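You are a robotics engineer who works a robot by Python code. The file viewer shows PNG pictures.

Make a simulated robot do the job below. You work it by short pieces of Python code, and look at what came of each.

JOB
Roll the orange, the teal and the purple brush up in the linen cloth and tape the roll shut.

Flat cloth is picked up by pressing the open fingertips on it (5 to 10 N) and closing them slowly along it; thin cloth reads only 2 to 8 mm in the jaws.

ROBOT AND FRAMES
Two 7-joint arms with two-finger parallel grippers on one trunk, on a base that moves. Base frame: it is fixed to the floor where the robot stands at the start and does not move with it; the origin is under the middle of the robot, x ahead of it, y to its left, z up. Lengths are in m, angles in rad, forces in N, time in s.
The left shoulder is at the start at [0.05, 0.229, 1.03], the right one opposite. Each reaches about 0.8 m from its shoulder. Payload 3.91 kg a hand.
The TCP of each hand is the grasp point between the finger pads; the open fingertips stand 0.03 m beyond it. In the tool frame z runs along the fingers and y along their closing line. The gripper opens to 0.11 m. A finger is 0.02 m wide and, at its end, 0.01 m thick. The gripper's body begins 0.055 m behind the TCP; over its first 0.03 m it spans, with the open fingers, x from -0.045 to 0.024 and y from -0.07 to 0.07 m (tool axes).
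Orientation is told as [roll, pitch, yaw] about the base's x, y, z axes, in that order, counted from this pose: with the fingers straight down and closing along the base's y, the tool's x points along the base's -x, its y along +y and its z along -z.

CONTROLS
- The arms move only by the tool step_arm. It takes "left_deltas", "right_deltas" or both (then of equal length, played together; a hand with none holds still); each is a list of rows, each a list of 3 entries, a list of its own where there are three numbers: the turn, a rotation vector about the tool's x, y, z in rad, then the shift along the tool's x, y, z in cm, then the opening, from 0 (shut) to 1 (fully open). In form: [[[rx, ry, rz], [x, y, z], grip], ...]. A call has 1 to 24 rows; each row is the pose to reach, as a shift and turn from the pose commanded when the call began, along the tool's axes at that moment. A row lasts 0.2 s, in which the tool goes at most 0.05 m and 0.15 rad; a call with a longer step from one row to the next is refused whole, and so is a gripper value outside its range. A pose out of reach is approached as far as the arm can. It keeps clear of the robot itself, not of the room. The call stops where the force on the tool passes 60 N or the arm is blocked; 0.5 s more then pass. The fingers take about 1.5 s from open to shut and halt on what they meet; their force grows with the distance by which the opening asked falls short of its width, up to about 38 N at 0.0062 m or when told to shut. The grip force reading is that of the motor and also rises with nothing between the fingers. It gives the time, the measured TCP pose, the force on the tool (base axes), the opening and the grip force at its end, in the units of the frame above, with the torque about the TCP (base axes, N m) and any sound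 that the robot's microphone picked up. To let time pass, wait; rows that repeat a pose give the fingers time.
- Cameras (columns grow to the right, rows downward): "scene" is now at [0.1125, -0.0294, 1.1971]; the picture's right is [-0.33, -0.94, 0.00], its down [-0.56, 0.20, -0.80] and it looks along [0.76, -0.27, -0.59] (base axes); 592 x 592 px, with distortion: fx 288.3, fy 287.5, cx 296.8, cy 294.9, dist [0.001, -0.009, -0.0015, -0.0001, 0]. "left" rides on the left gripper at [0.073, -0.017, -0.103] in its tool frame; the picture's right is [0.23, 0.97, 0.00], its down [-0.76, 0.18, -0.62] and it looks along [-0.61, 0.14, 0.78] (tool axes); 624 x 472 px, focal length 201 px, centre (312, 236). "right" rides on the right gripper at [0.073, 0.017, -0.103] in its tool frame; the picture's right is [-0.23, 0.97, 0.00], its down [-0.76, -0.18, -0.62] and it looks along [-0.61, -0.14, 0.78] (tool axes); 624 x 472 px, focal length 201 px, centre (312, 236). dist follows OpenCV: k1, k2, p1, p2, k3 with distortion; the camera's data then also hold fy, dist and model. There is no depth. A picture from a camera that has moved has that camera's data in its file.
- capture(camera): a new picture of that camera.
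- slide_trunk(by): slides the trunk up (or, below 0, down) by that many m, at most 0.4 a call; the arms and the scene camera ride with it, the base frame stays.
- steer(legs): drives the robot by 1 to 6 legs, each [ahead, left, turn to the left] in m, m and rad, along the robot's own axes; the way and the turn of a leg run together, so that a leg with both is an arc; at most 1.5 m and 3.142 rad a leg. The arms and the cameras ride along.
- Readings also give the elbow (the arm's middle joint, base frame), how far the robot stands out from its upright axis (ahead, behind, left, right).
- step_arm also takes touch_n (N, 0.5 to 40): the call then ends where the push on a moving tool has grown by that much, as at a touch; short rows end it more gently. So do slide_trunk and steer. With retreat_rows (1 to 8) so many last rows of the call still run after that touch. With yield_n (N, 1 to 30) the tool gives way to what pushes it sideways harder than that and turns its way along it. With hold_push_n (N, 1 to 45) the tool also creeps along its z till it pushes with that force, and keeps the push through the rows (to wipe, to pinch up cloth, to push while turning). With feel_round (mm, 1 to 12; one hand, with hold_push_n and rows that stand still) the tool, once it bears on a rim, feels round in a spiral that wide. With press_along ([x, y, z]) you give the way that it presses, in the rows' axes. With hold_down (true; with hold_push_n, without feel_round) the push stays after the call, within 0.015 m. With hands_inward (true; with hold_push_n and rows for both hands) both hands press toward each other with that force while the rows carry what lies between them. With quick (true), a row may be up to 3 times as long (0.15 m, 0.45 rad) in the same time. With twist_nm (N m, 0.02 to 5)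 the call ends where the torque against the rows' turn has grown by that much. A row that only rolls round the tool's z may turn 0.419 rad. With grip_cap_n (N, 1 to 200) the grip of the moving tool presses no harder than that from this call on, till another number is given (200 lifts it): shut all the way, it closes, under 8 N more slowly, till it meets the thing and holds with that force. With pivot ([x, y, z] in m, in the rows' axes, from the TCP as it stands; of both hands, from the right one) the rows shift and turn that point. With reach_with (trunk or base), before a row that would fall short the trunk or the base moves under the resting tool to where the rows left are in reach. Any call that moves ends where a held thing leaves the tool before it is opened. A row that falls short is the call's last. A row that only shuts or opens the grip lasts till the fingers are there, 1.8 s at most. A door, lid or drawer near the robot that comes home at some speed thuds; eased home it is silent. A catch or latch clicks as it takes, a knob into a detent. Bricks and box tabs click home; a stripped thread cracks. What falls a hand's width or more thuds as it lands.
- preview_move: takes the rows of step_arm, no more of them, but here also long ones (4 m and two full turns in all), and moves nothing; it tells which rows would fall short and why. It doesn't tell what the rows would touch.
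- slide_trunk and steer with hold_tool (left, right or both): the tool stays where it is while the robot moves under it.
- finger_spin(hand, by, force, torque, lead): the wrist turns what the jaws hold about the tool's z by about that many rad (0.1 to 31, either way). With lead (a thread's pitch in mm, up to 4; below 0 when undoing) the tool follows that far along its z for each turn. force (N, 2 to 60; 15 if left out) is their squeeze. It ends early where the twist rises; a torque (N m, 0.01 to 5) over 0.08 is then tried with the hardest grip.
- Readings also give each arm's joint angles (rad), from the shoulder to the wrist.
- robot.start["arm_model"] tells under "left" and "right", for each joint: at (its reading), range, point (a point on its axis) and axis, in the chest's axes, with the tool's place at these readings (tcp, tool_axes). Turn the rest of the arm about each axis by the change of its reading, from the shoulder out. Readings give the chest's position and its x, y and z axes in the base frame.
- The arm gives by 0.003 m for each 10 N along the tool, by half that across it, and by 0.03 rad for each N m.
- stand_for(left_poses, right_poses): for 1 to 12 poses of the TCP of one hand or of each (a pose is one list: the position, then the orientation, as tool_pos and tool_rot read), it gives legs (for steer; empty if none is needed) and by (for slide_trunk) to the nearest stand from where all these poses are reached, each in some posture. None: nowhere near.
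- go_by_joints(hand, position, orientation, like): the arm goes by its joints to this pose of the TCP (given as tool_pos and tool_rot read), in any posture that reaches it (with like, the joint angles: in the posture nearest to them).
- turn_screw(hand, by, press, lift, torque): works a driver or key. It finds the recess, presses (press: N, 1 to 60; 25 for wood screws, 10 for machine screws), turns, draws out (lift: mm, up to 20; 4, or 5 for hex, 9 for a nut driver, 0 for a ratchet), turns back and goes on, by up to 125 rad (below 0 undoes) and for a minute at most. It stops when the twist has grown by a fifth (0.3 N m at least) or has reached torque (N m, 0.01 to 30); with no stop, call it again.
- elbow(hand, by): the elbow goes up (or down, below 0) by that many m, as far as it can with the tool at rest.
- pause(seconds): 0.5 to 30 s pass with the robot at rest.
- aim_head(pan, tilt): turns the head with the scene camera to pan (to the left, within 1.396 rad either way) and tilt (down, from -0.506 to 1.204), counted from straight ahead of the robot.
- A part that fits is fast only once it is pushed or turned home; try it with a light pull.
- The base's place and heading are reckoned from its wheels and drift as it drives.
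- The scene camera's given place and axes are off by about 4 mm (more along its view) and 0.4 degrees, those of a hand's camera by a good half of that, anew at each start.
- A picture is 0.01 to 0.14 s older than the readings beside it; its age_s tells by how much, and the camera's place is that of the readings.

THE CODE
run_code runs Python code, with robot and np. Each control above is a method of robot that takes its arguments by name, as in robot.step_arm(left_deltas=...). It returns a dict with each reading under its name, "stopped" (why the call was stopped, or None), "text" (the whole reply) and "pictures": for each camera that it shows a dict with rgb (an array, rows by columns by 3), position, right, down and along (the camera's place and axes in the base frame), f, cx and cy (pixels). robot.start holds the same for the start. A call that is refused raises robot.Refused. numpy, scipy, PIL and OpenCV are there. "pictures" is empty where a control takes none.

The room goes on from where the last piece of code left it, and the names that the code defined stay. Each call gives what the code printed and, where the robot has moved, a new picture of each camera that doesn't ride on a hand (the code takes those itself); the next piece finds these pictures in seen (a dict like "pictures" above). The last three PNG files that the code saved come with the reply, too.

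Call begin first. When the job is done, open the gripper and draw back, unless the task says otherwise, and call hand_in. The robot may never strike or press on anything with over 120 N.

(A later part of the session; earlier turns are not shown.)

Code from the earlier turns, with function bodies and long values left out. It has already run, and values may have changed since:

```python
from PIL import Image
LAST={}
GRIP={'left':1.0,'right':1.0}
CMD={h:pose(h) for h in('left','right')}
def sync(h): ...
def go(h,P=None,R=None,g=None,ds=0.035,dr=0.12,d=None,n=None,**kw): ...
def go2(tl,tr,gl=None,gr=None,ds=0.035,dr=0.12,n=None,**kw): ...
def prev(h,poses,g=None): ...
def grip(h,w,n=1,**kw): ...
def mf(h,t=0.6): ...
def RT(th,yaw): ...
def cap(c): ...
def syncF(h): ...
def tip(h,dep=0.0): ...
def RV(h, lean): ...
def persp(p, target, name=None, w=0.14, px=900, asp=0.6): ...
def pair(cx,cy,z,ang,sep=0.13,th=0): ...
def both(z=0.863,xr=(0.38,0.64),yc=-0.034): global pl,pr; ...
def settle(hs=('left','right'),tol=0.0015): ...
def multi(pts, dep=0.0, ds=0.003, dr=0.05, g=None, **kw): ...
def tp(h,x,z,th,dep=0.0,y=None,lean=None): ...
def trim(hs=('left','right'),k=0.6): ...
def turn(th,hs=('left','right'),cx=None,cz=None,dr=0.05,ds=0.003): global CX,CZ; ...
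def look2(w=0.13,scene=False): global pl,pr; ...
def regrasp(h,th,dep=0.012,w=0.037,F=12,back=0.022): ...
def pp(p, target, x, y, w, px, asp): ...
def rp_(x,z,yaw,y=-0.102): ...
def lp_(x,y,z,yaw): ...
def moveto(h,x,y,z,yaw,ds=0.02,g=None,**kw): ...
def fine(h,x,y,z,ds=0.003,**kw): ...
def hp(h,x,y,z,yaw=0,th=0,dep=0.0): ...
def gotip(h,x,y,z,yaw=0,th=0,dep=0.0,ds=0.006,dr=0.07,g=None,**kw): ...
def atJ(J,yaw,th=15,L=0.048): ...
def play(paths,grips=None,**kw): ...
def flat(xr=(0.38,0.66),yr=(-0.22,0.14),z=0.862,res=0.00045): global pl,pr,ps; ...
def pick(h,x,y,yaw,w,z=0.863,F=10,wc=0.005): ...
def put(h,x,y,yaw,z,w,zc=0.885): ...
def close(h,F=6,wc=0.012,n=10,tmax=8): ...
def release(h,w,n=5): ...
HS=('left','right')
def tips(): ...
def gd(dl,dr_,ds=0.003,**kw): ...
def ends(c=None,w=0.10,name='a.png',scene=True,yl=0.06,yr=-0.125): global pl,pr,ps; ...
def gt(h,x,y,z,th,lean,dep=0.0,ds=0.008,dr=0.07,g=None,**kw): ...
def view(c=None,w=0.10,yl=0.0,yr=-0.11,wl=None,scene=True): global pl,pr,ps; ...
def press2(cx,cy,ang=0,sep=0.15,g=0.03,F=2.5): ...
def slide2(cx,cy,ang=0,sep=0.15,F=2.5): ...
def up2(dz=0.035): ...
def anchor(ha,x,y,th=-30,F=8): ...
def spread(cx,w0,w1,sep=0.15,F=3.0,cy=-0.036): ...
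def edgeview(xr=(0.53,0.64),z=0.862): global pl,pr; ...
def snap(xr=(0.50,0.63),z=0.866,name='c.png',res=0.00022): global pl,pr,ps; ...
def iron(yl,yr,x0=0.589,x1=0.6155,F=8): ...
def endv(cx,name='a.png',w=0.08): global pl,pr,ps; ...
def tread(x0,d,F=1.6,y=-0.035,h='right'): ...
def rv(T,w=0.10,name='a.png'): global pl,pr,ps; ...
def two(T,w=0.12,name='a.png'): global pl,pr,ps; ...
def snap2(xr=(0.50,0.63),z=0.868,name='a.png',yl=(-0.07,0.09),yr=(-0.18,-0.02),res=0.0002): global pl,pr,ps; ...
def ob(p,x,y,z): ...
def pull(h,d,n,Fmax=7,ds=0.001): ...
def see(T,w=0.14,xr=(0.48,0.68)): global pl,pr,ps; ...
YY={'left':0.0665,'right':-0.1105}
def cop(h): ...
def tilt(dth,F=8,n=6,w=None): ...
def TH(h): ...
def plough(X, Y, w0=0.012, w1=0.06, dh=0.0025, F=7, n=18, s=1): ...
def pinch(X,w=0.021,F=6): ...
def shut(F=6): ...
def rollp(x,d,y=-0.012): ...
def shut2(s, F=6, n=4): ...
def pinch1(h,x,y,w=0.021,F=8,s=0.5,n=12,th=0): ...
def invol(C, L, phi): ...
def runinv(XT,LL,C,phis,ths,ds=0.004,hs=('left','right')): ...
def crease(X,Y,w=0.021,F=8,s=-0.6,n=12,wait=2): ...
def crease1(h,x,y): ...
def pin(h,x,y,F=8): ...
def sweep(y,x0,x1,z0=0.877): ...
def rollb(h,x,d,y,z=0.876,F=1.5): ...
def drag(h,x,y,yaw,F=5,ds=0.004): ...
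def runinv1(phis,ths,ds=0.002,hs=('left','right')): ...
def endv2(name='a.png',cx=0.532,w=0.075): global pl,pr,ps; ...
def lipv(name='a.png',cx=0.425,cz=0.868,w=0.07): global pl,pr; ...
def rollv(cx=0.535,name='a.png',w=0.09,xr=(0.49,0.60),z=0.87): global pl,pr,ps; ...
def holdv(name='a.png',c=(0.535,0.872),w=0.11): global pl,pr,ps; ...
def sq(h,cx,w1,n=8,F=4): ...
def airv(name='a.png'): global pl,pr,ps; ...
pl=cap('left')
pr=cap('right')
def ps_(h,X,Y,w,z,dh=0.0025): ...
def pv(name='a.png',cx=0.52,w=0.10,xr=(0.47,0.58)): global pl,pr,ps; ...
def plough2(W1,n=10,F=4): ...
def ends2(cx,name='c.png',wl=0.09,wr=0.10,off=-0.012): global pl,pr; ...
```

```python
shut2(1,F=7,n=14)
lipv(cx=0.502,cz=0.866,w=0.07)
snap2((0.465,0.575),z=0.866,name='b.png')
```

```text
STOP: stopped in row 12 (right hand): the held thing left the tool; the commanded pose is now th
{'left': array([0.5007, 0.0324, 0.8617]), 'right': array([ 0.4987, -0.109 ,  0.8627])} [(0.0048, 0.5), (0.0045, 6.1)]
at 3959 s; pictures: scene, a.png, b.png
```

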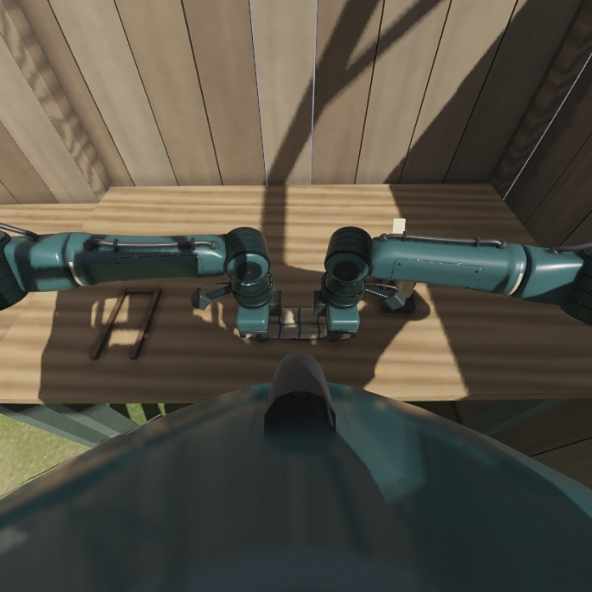

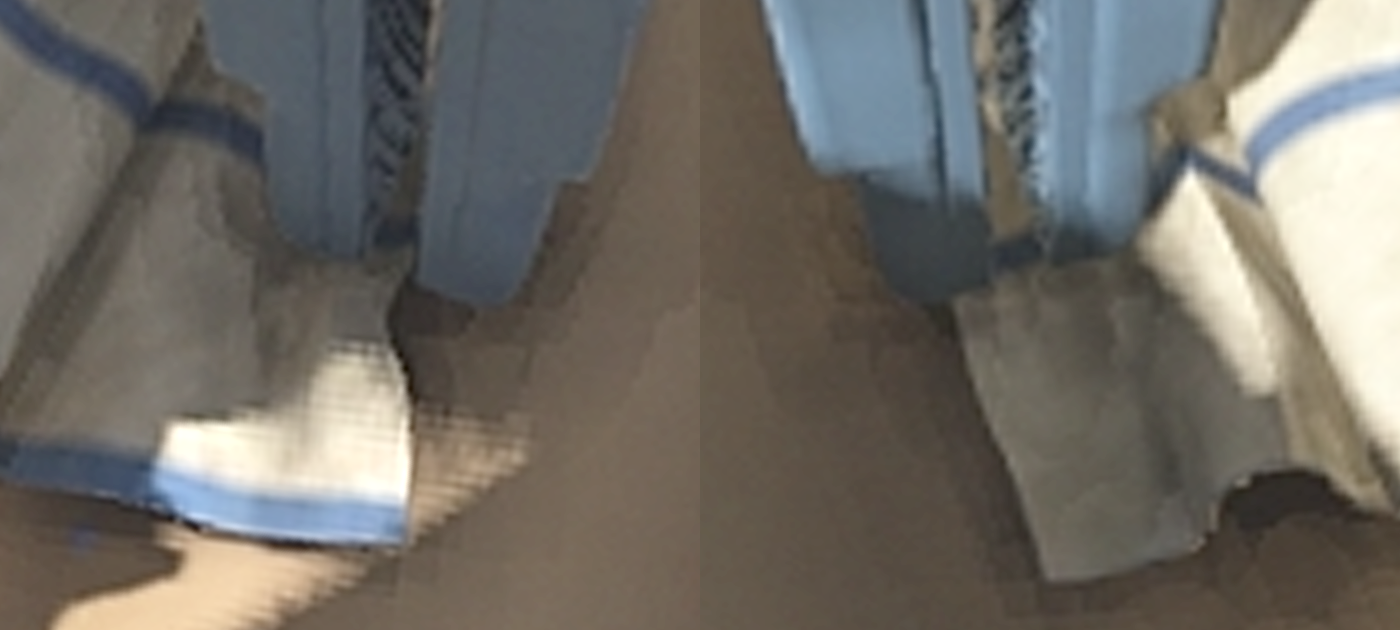

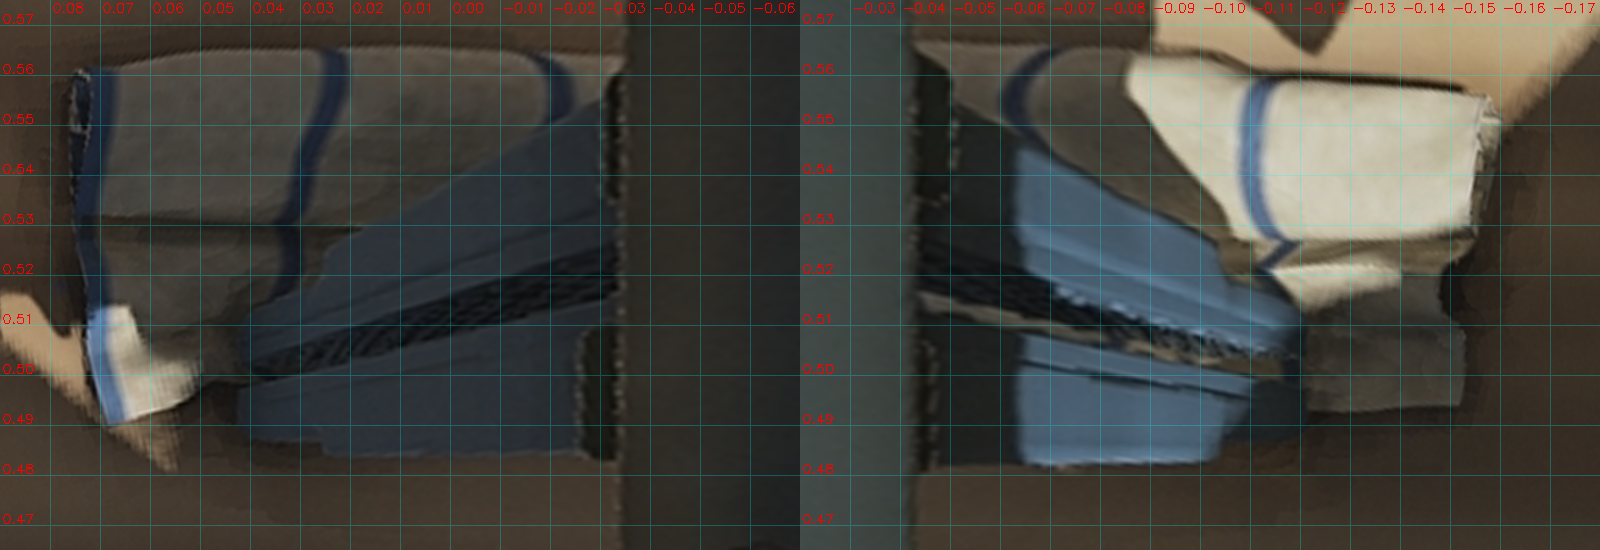

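```python
print(LAST['text'][:900])
a=persp(pl,[0.502,0.045,0.866],w=0.035,px=700,asp=0.9);b=persp(pr,[0.502,-0.122,0.866],w=0.035,px=700,asp=0.9)
Image.fromarray(np.hstack([a,b])).save('c.png')
for h in HS: GRIP[h]=LAST[h+'_opening']/0.11
gd([0,0,0.004],[0,0,0.004],ds=0.002);gd([0,0,0.012],[0,0,0.012],ds=0.003);settle()
lipv(cx=0.502,cz=0.866,w=0.07);print(tips(),[LAST[h+'_opening'] for h in HS])
```

```text
time: 3957.9
left_tool_pos: [0.6738, -0.1951, 0.8917]
left_tool_rot: [-0.002, -0.002, -1.776]
left_force: [0.2, 0.2, 2.5]
left_moment: [0.07, 0.02, -0.04]
left_opening: 0.0048
left_gripper_force: 0.5
left_joint angles: [1.281, 0.482, -1.676, 1.799, 1.265, -1.401, -0.222]
left_elbow: [0.649, 0.0985, 1.1387]
right_tool_pos: [0.6439, -0.3335, 0.8927]
right_tool_rot: [0.0, -0.004, 1.377]
right_force: [1.1, 0.7, 2.2]
right_moment: [-0.04, -0.05, 0.02]
right_opening: 0.0045
right_gripper_force: 6.1
right_joint angles: [1.182, 0.492, -1.555, 1.813, 1.197, -1.487, -0.241]
right_elbow: [0.504, -0.5999, 1.1142]
left joints allow a turn about the tool's z of: [2.793, -3.665]
right joints allow a turn about the tool's z of: [3.665, -2.793]
trunk travel left (down, up): [-0.441, 0.062]
robot x, y, heading: [0.2647, -0.1856, -0.201]
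stands out: [0.458, 0.295, 0.413, 0.413]
chest position: [0.2668, -0.
{'left': array([0.5021, 0.0323, 0.8772]), 'right': array([ 0.5004, -0.1102,  0.8769])} [0.0049, 0.0051]
at 3963 s; pictures: scene, c.png, a.png
```

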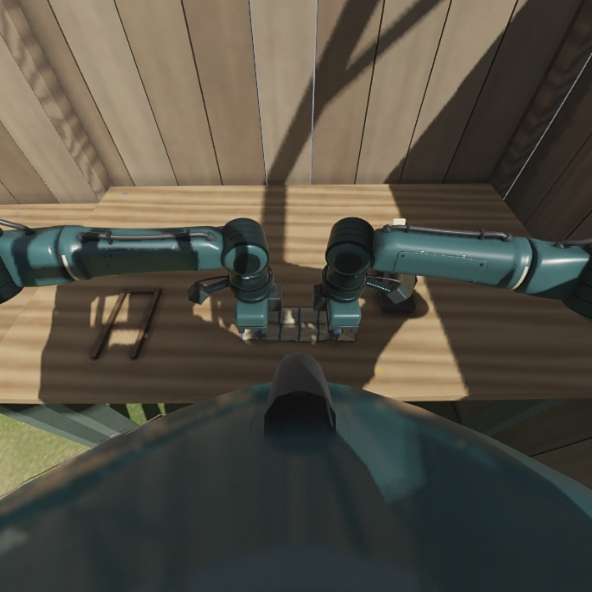

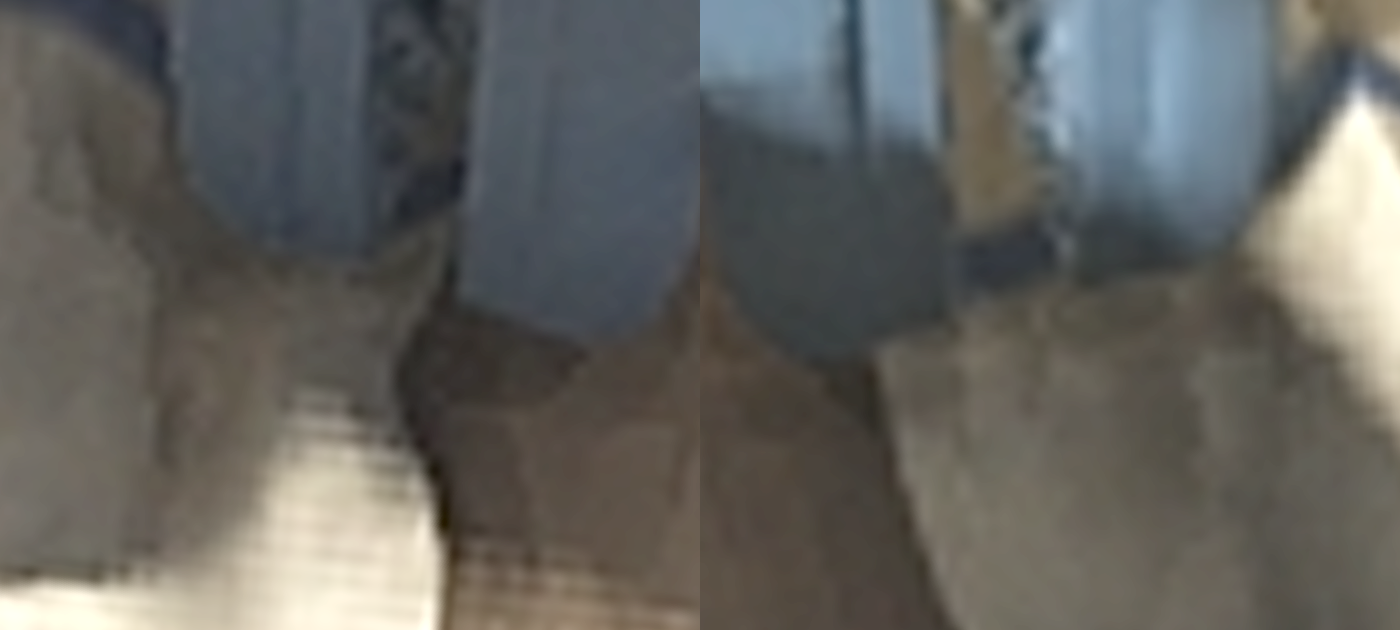

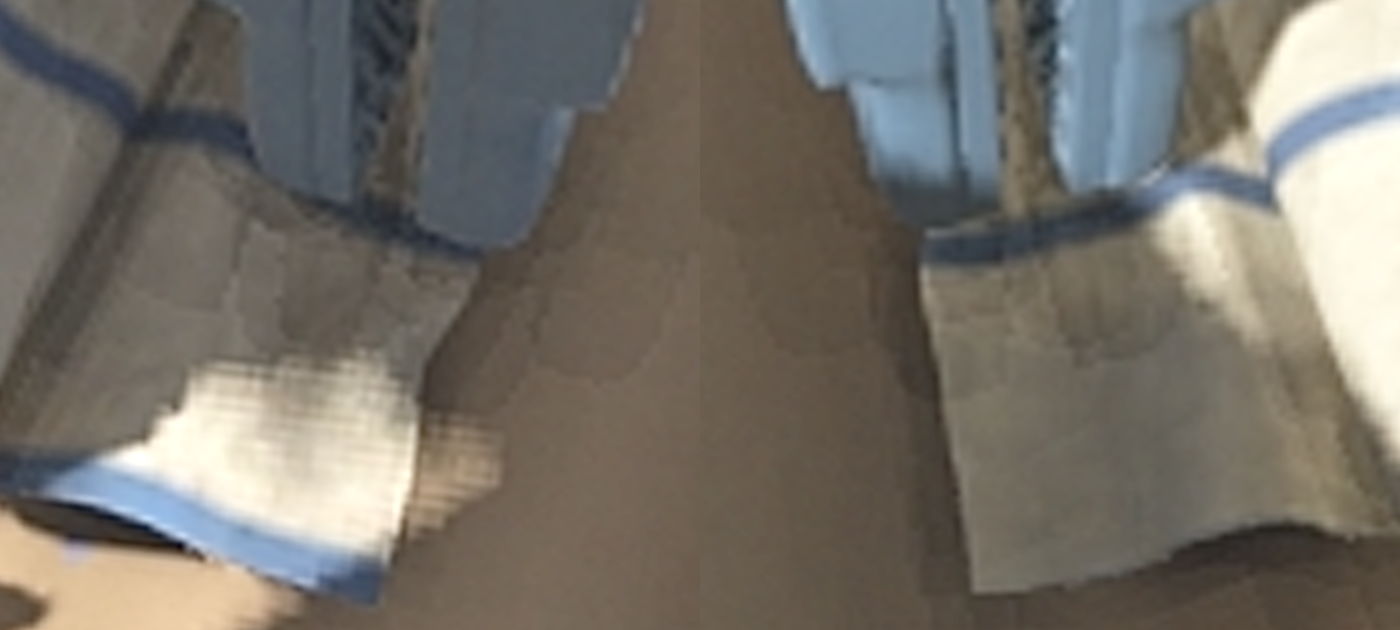

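```python
go2(tp('left',0.492,0.885,0),tp('right',0.4905,0.885,0),gl=0.024/0.11,gr=0.024/0.11,ds=0.005,grip_cap_n=200);settle()
snap2((0.465,0.575),z=0.864,name='b.png')
pinch1('left',0.492,0.033,w=0.024,F=8,s=1,n=14)
lipv(cx=0.502,cz=0.866,w=0.06)
```

```text
[0.4908 0.0327 0.8616] (array([-1.7,  1.1,  7. ]), array([ 0.051, -0.051,  0.04 ]), np.float64(0.0146))
[0.5022 0.0307 0.8615] 0.0016 20.0
at 3975 s; pictures: scene, b.png, a.png
```

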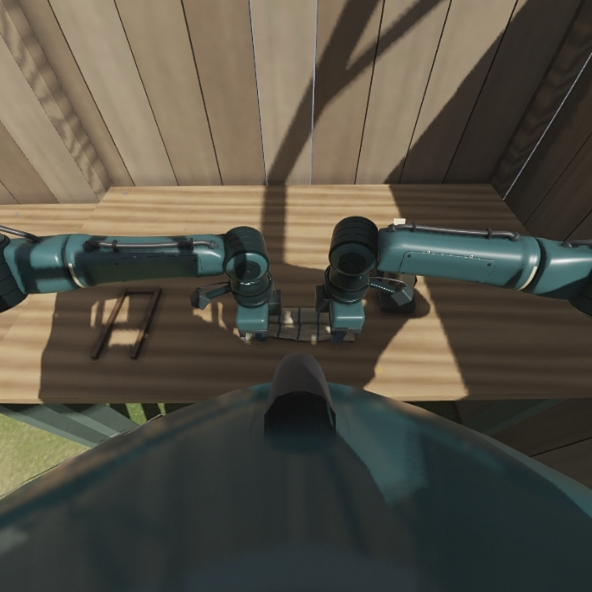

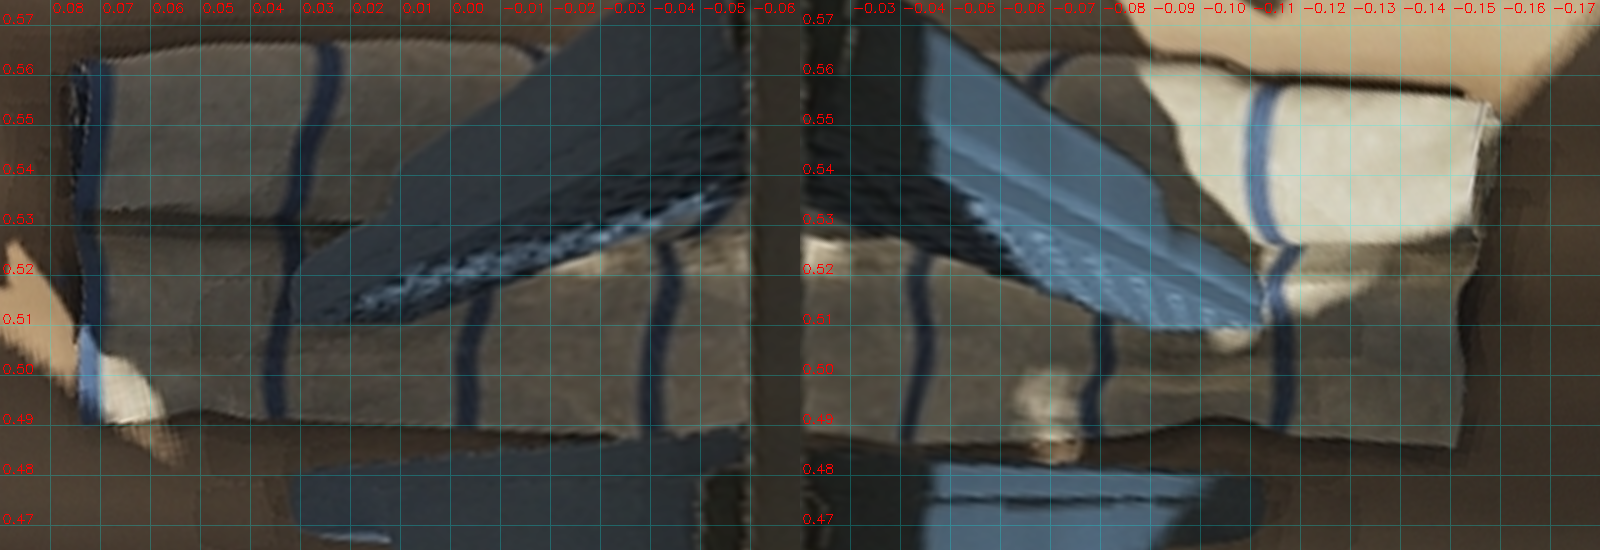

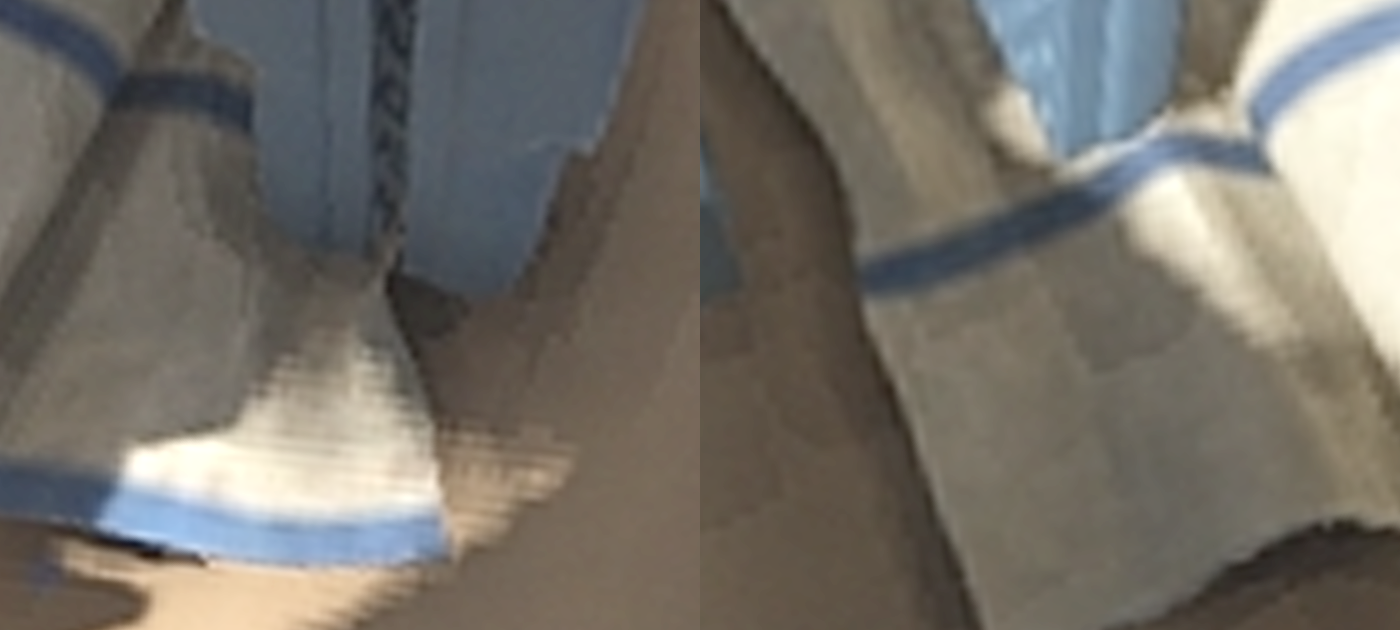

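```python
YY['right']=-0.106
h='right';x=0.489;y=-0.106;w=0.024;F=11
gt(h,x,y,0.872,0,0,g=w,ds=0.004,grip_cap_n=200);settle([h]);trim([h],0.6)
fine(h,x,y,0.866)
play({h:[CMD[h]]*10},hold_push_n=F);syncF(h);print(tip(h),cop(h),LAST['left_opening'],LAST['left_gripper_force'])
lipv(cx=0.498,cz=0.865,w=0.05)
```

```text
[ 0.4905 -0.1052  0.8615] (array([-1.3, -0.5, 10.9]), array([-0.12 , -0.116, -0.03 ]), np.float64(0.0142)) 0.0016 19.9
at 3980 s; pictures: scene, a.png
```

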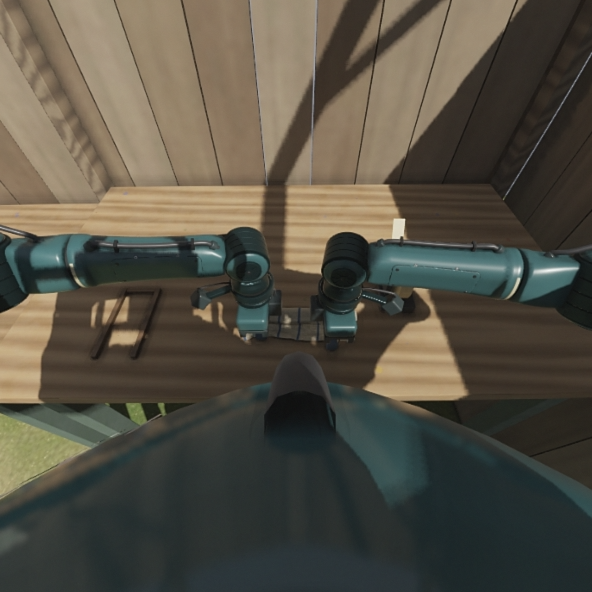

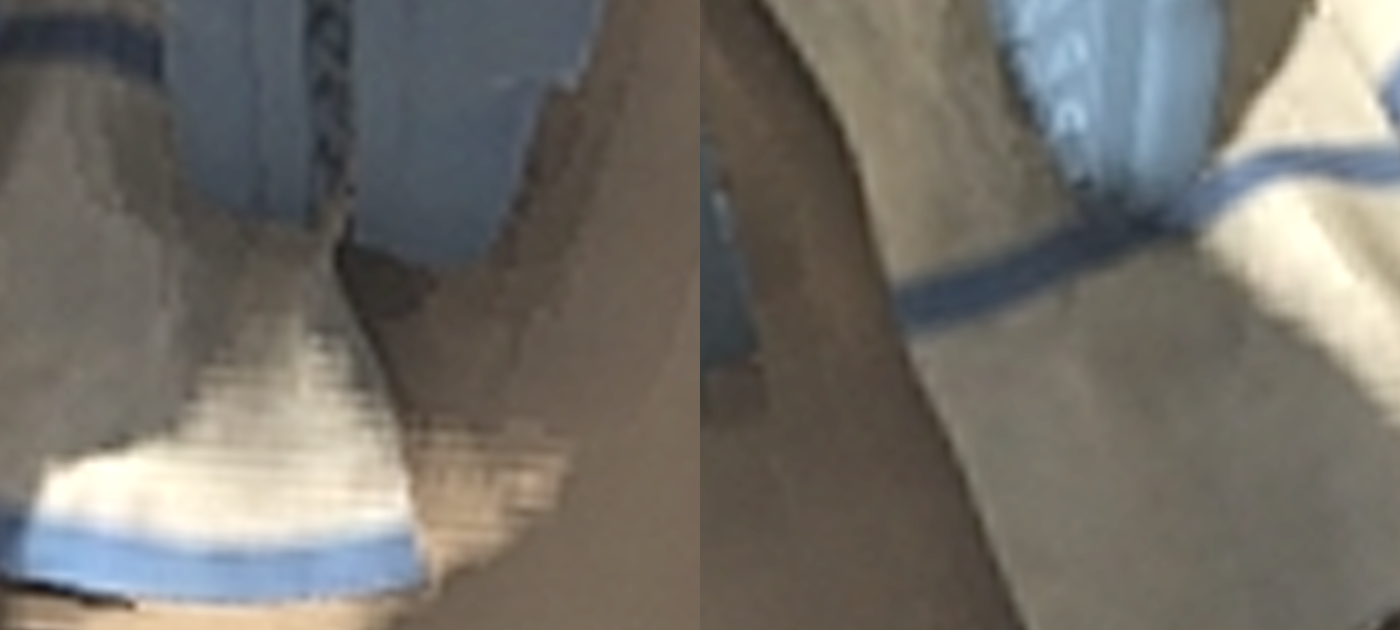

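```python
w=LAST[h+'_opening'];n=14;s=1
P={h:[(CMD[h][0]+[s*(w-0.002)/2*min(1,(k+1)/n),0,0],CMD[h][1]) for k in range(n+5)]}
G={h:[w/0.11*max(0,1-(k+1)/n) for k in range(n+5)]}
play(P,G,hold_push_n=F,grip_cap_n=20);syncF(h)
print(tip(h),LAST[h+'_opening'],LAST[h+'_gripper_force'],LAST['left_opening'])
lipv(cx=0.502,cz=0.866,w=0.05);snap2((0.465,0.575),z=0.866,name='b.png')
```

```text
[ 0.4998 -0.105   0.8617] 0.0021 19.9 0.0016
at 3985 s; pictures: scene, a.png, b.png
```

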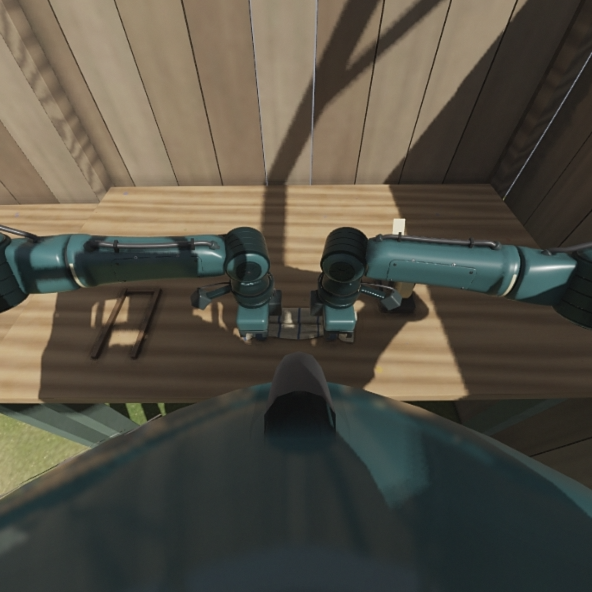

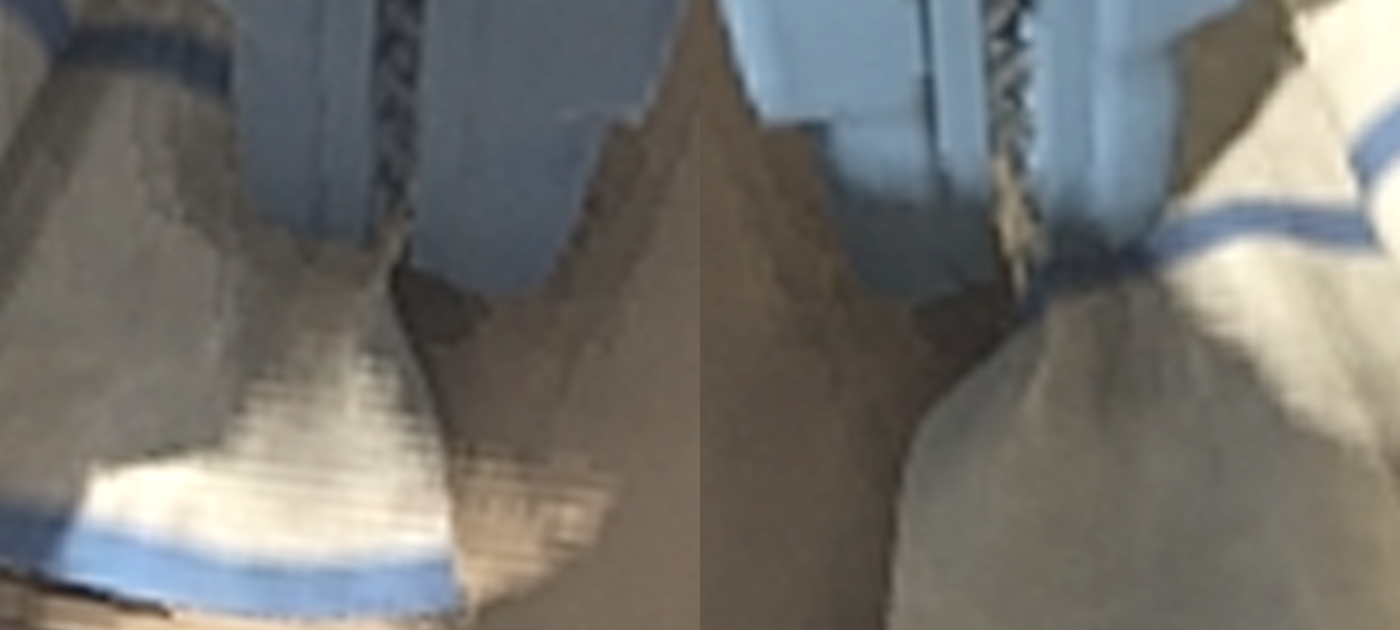

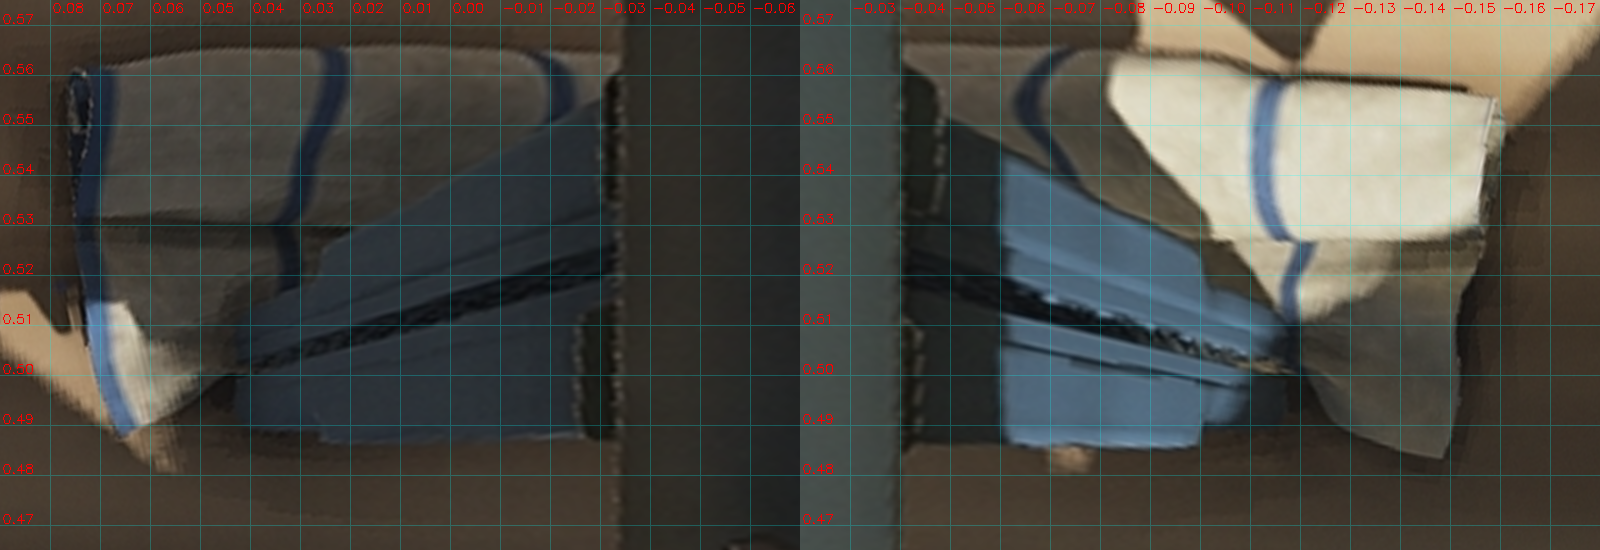

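```python
sync('left');sync('right');YY['left']=0.031;YY['right']=-0.105
C3=[(0,0.8675,0.0065,143),(0.013,0.876,0.0075,250)]
XT={'left':0.538,'right':0.533};LL={'left':0.0375,'right':0.035}
for phi in (12,30,60,90,120,143,155): print(phi,invol(C3,0.0375,phi).round(4))
runinv(XT,LL,C3,[8,20,35,50,65,80,95],[0,0,2,6,10,15,20],ds=0.002);settle()
print(tips(),[LAST[h+'_opening'] for h in HS],[mf(h) for h in HS])
rollv(cx=0.54,xr=(0.49,0.60),z=0.875)
```

```text
12 [-0.0367  0.8687]
30 [-0.0328  0.8789]
60 [-0.021   0.8908]
90 [-0.0065  0.8948]
120 [0.0063 0.8914]
143 [0.0131 0.8855]
155 [0.0136 0.8846]
OFF left [ 0.0022  0.0037 -0.0038] 0.006
OFF right [ 0.0021 -0.0001 -0.0068] 0.009
OFF left [-0.0009  0.0025 -0.0057] 0.005
OFF right [ 0.0012 -0.0006 -0.0061] 0.006
{'left': array([0.5342, 0.0338, 0.8896]), 'right': array([ 0.5297, -0.1058,  0.8863])} [0.0013, 0.0021] [array([ 0.02, -0.33,  0.08]), array([ 0.03, -0.29, -0.27])]
at 3993 s; pictures: scene, a.png
```

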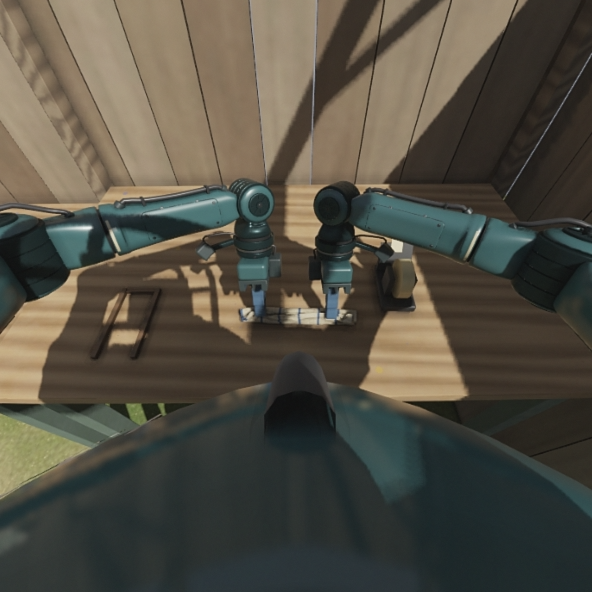

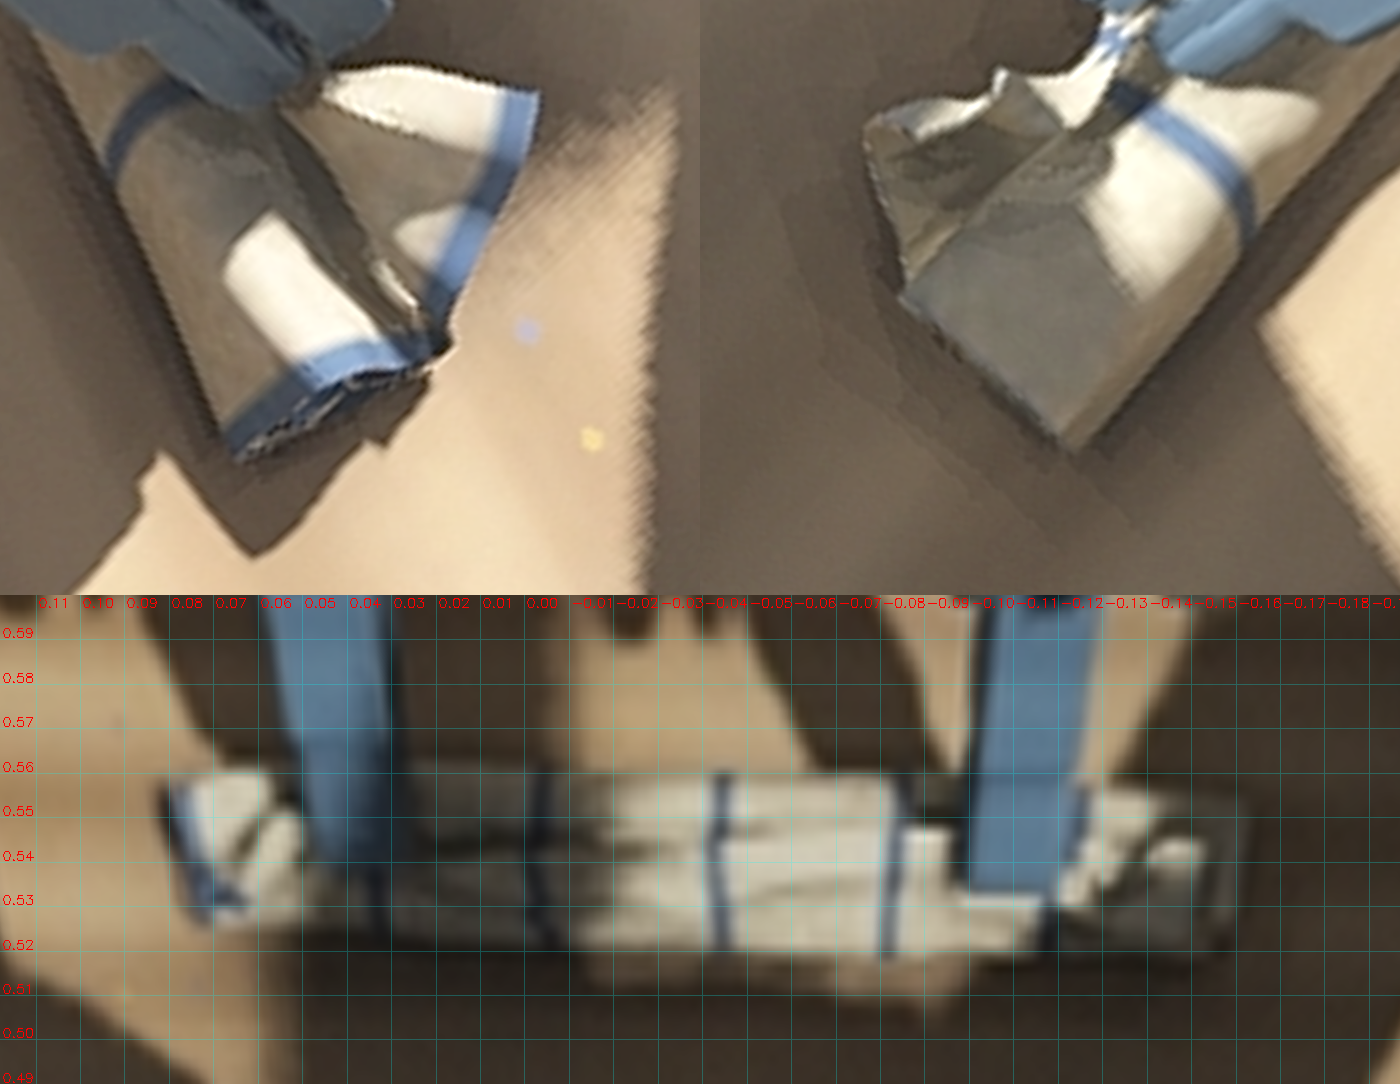

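```python
sync('left');sync('right');YY['left']=0.0325
runinv(XT,LL,C3,[97,108,120,130],[22,28,34,39],ds=0.002);settle()
print(tips(),[LAST[h+'_opening'] for h in HS],[mf(h) for h in HS])
rollv(cx=0.545,xr=(0.49,0.60),z=0.875)
```

```text
{'left': array([0.547 , 0.0327, 0.8902]), 'right': array([ 0.5408, -0.1039,  0.8878])} [0.0012, 0.0021] [array([-0.31,  0.08, -0.31]), array([-0.15, -0.06,  0.28])]
at 3998 s; pictures: scene, a.png
```

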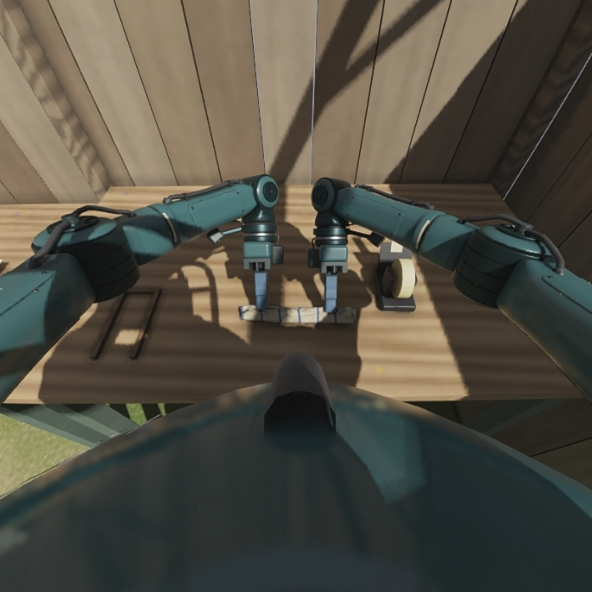

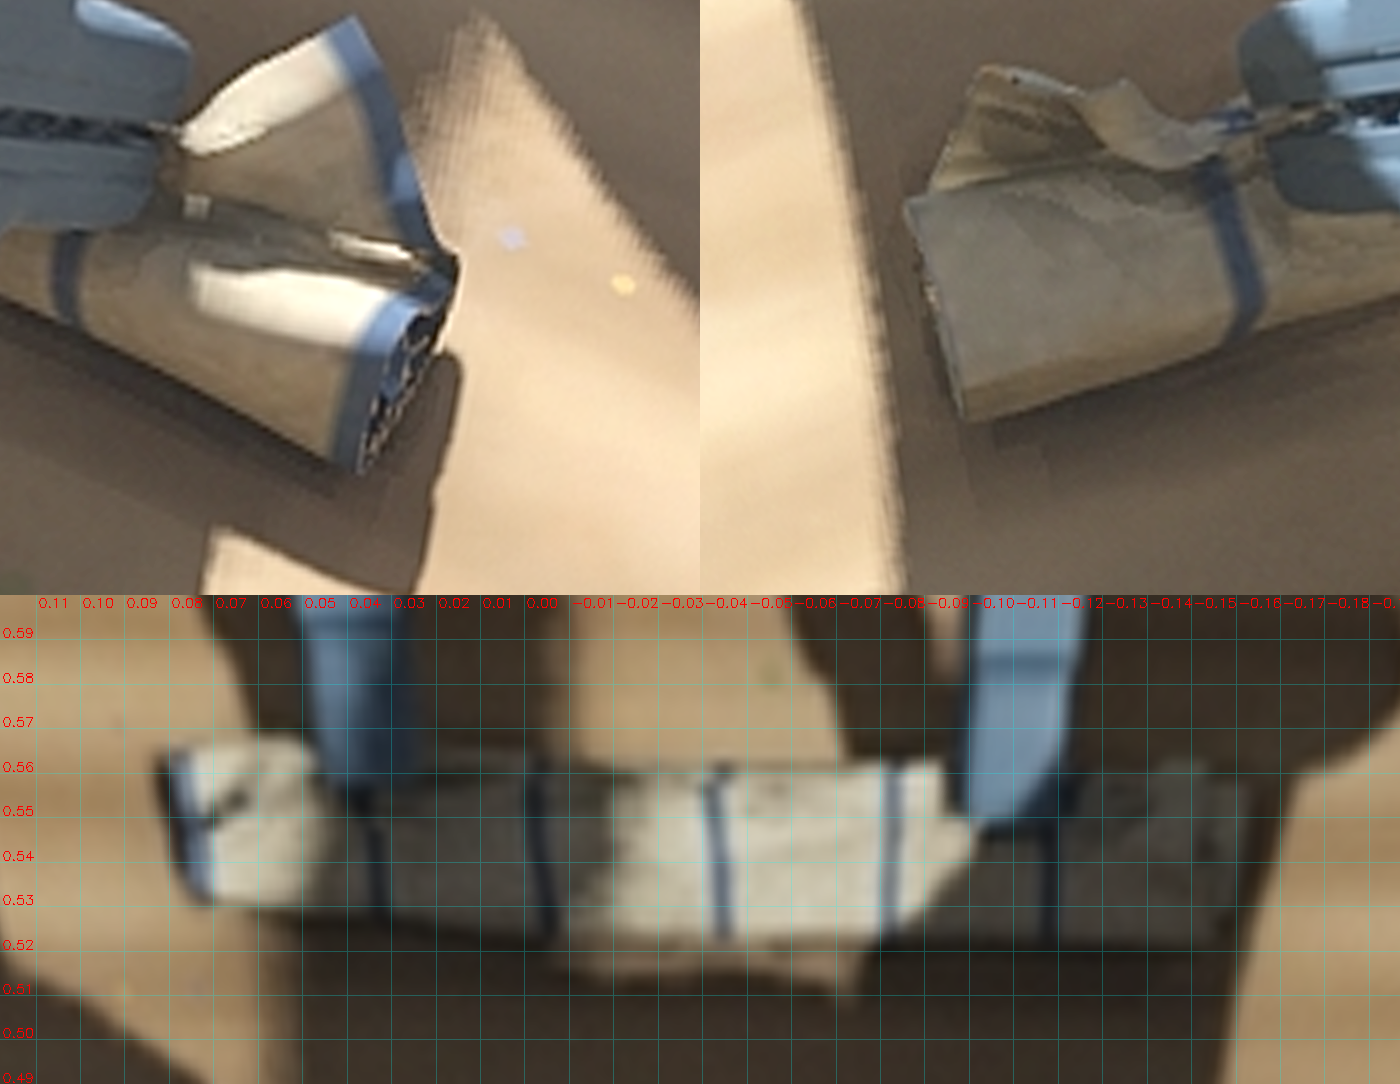

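```python
print(prev('left',[tp('left',0.556,0.887,44)])[:80],prev('right',[tp('right',0.55,0.886,44)])[:80])
go2(tp('left',0.5545,0.8875,43),tp('right',0.549,0.886,43),ds=0.0015,dr=0.02);settle()
print(tips(),[LAST[h+'_opening'] for h in HS],[mf(h) for h in HS])
rollv(cx=0.545,xr=(0.49,0.60),z=0.875)
```

```text
every row is in reach every row is in reach
{'left': array([0.5534, 0.0318, 0.8896]), 'right': array([ 0.5489, -0.1046,  0.8862])} [0.0012, 0.0021] [array([-0.25, -0.1 ,  0.08]), array([-0.1 , -0.41, -0.04])]
at 4002 s; pictures: scene, a.png
```

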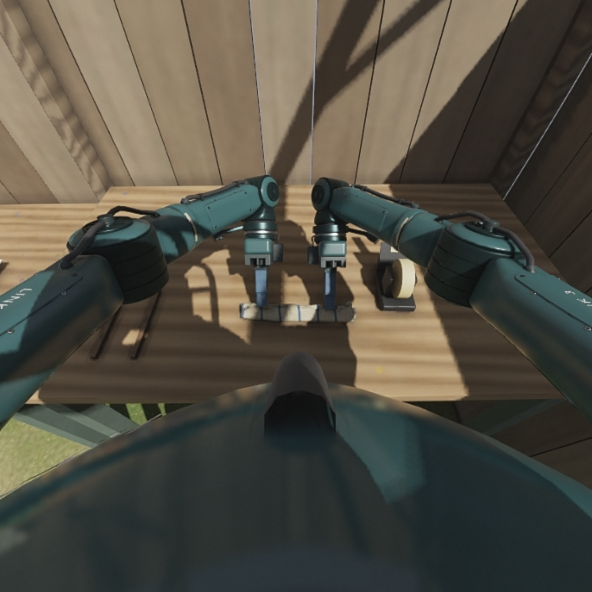

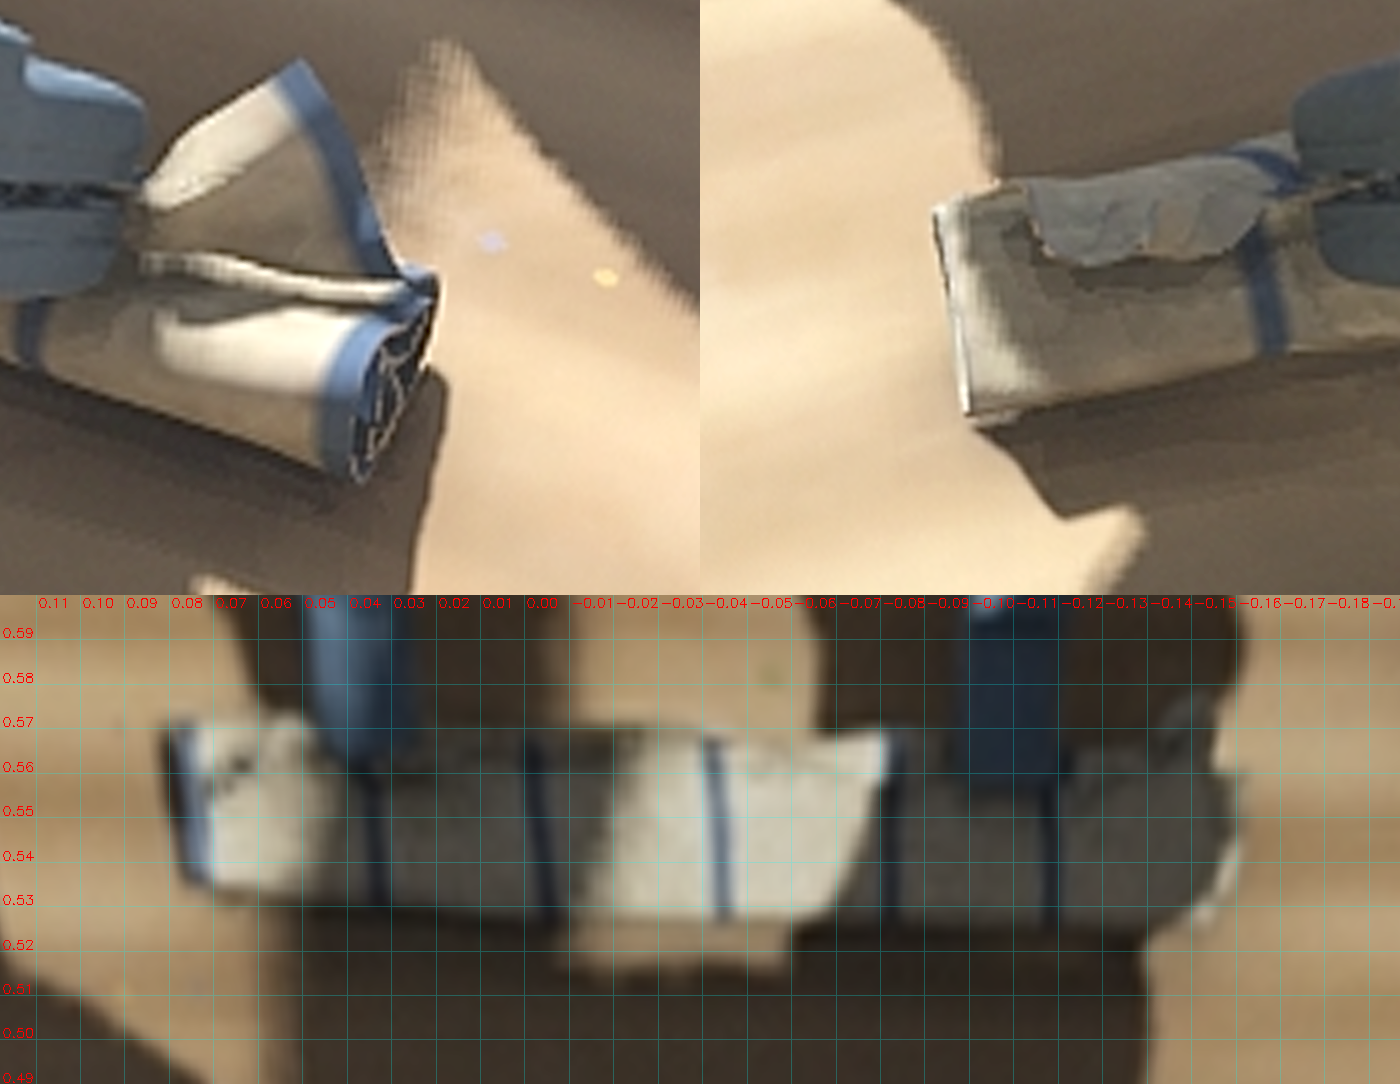

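```python
h='right';GRIP[h]=0.001/0.11
grip(h,0.008,n=2);settle([h]);print(LAST['right_opening'])
go(h,d=[0.006,0,-0.002],ds=0.0015);go(h,d=[0.009,0,-0.002],ds=0.0015);settle([h]);print(tip(h),mf(h))
rollv(cx=0.55,xr=(0.49,0.60),z=0.875,name='b.png')
go(h,d=[0.004,0,0.015],ds=0.003)
gt(h,0.55,-0.125,0.93,15,0,ds=0.008);gt(h,0.55,-0.135,0.935,0,0,ds=0.008,g=0.09,grip_cap_n=20);settle([h])
rollv(cx=0.55,xr=(0.49,0.60),z=0.875)
a=persp(pr,[0.548,-0.08,0.877],w=0.13,px=1000,asp=0.9);Image.fromarray(a).save('c.png');print(LAST['left_opening'])
```

```text
0.0077
[ 0.5609 -0.1069  0.8828] [-0.02 -0.04 -0.33]
0.0012
at 4012 s; pictures: scene, b.png, a.png, c.png
```

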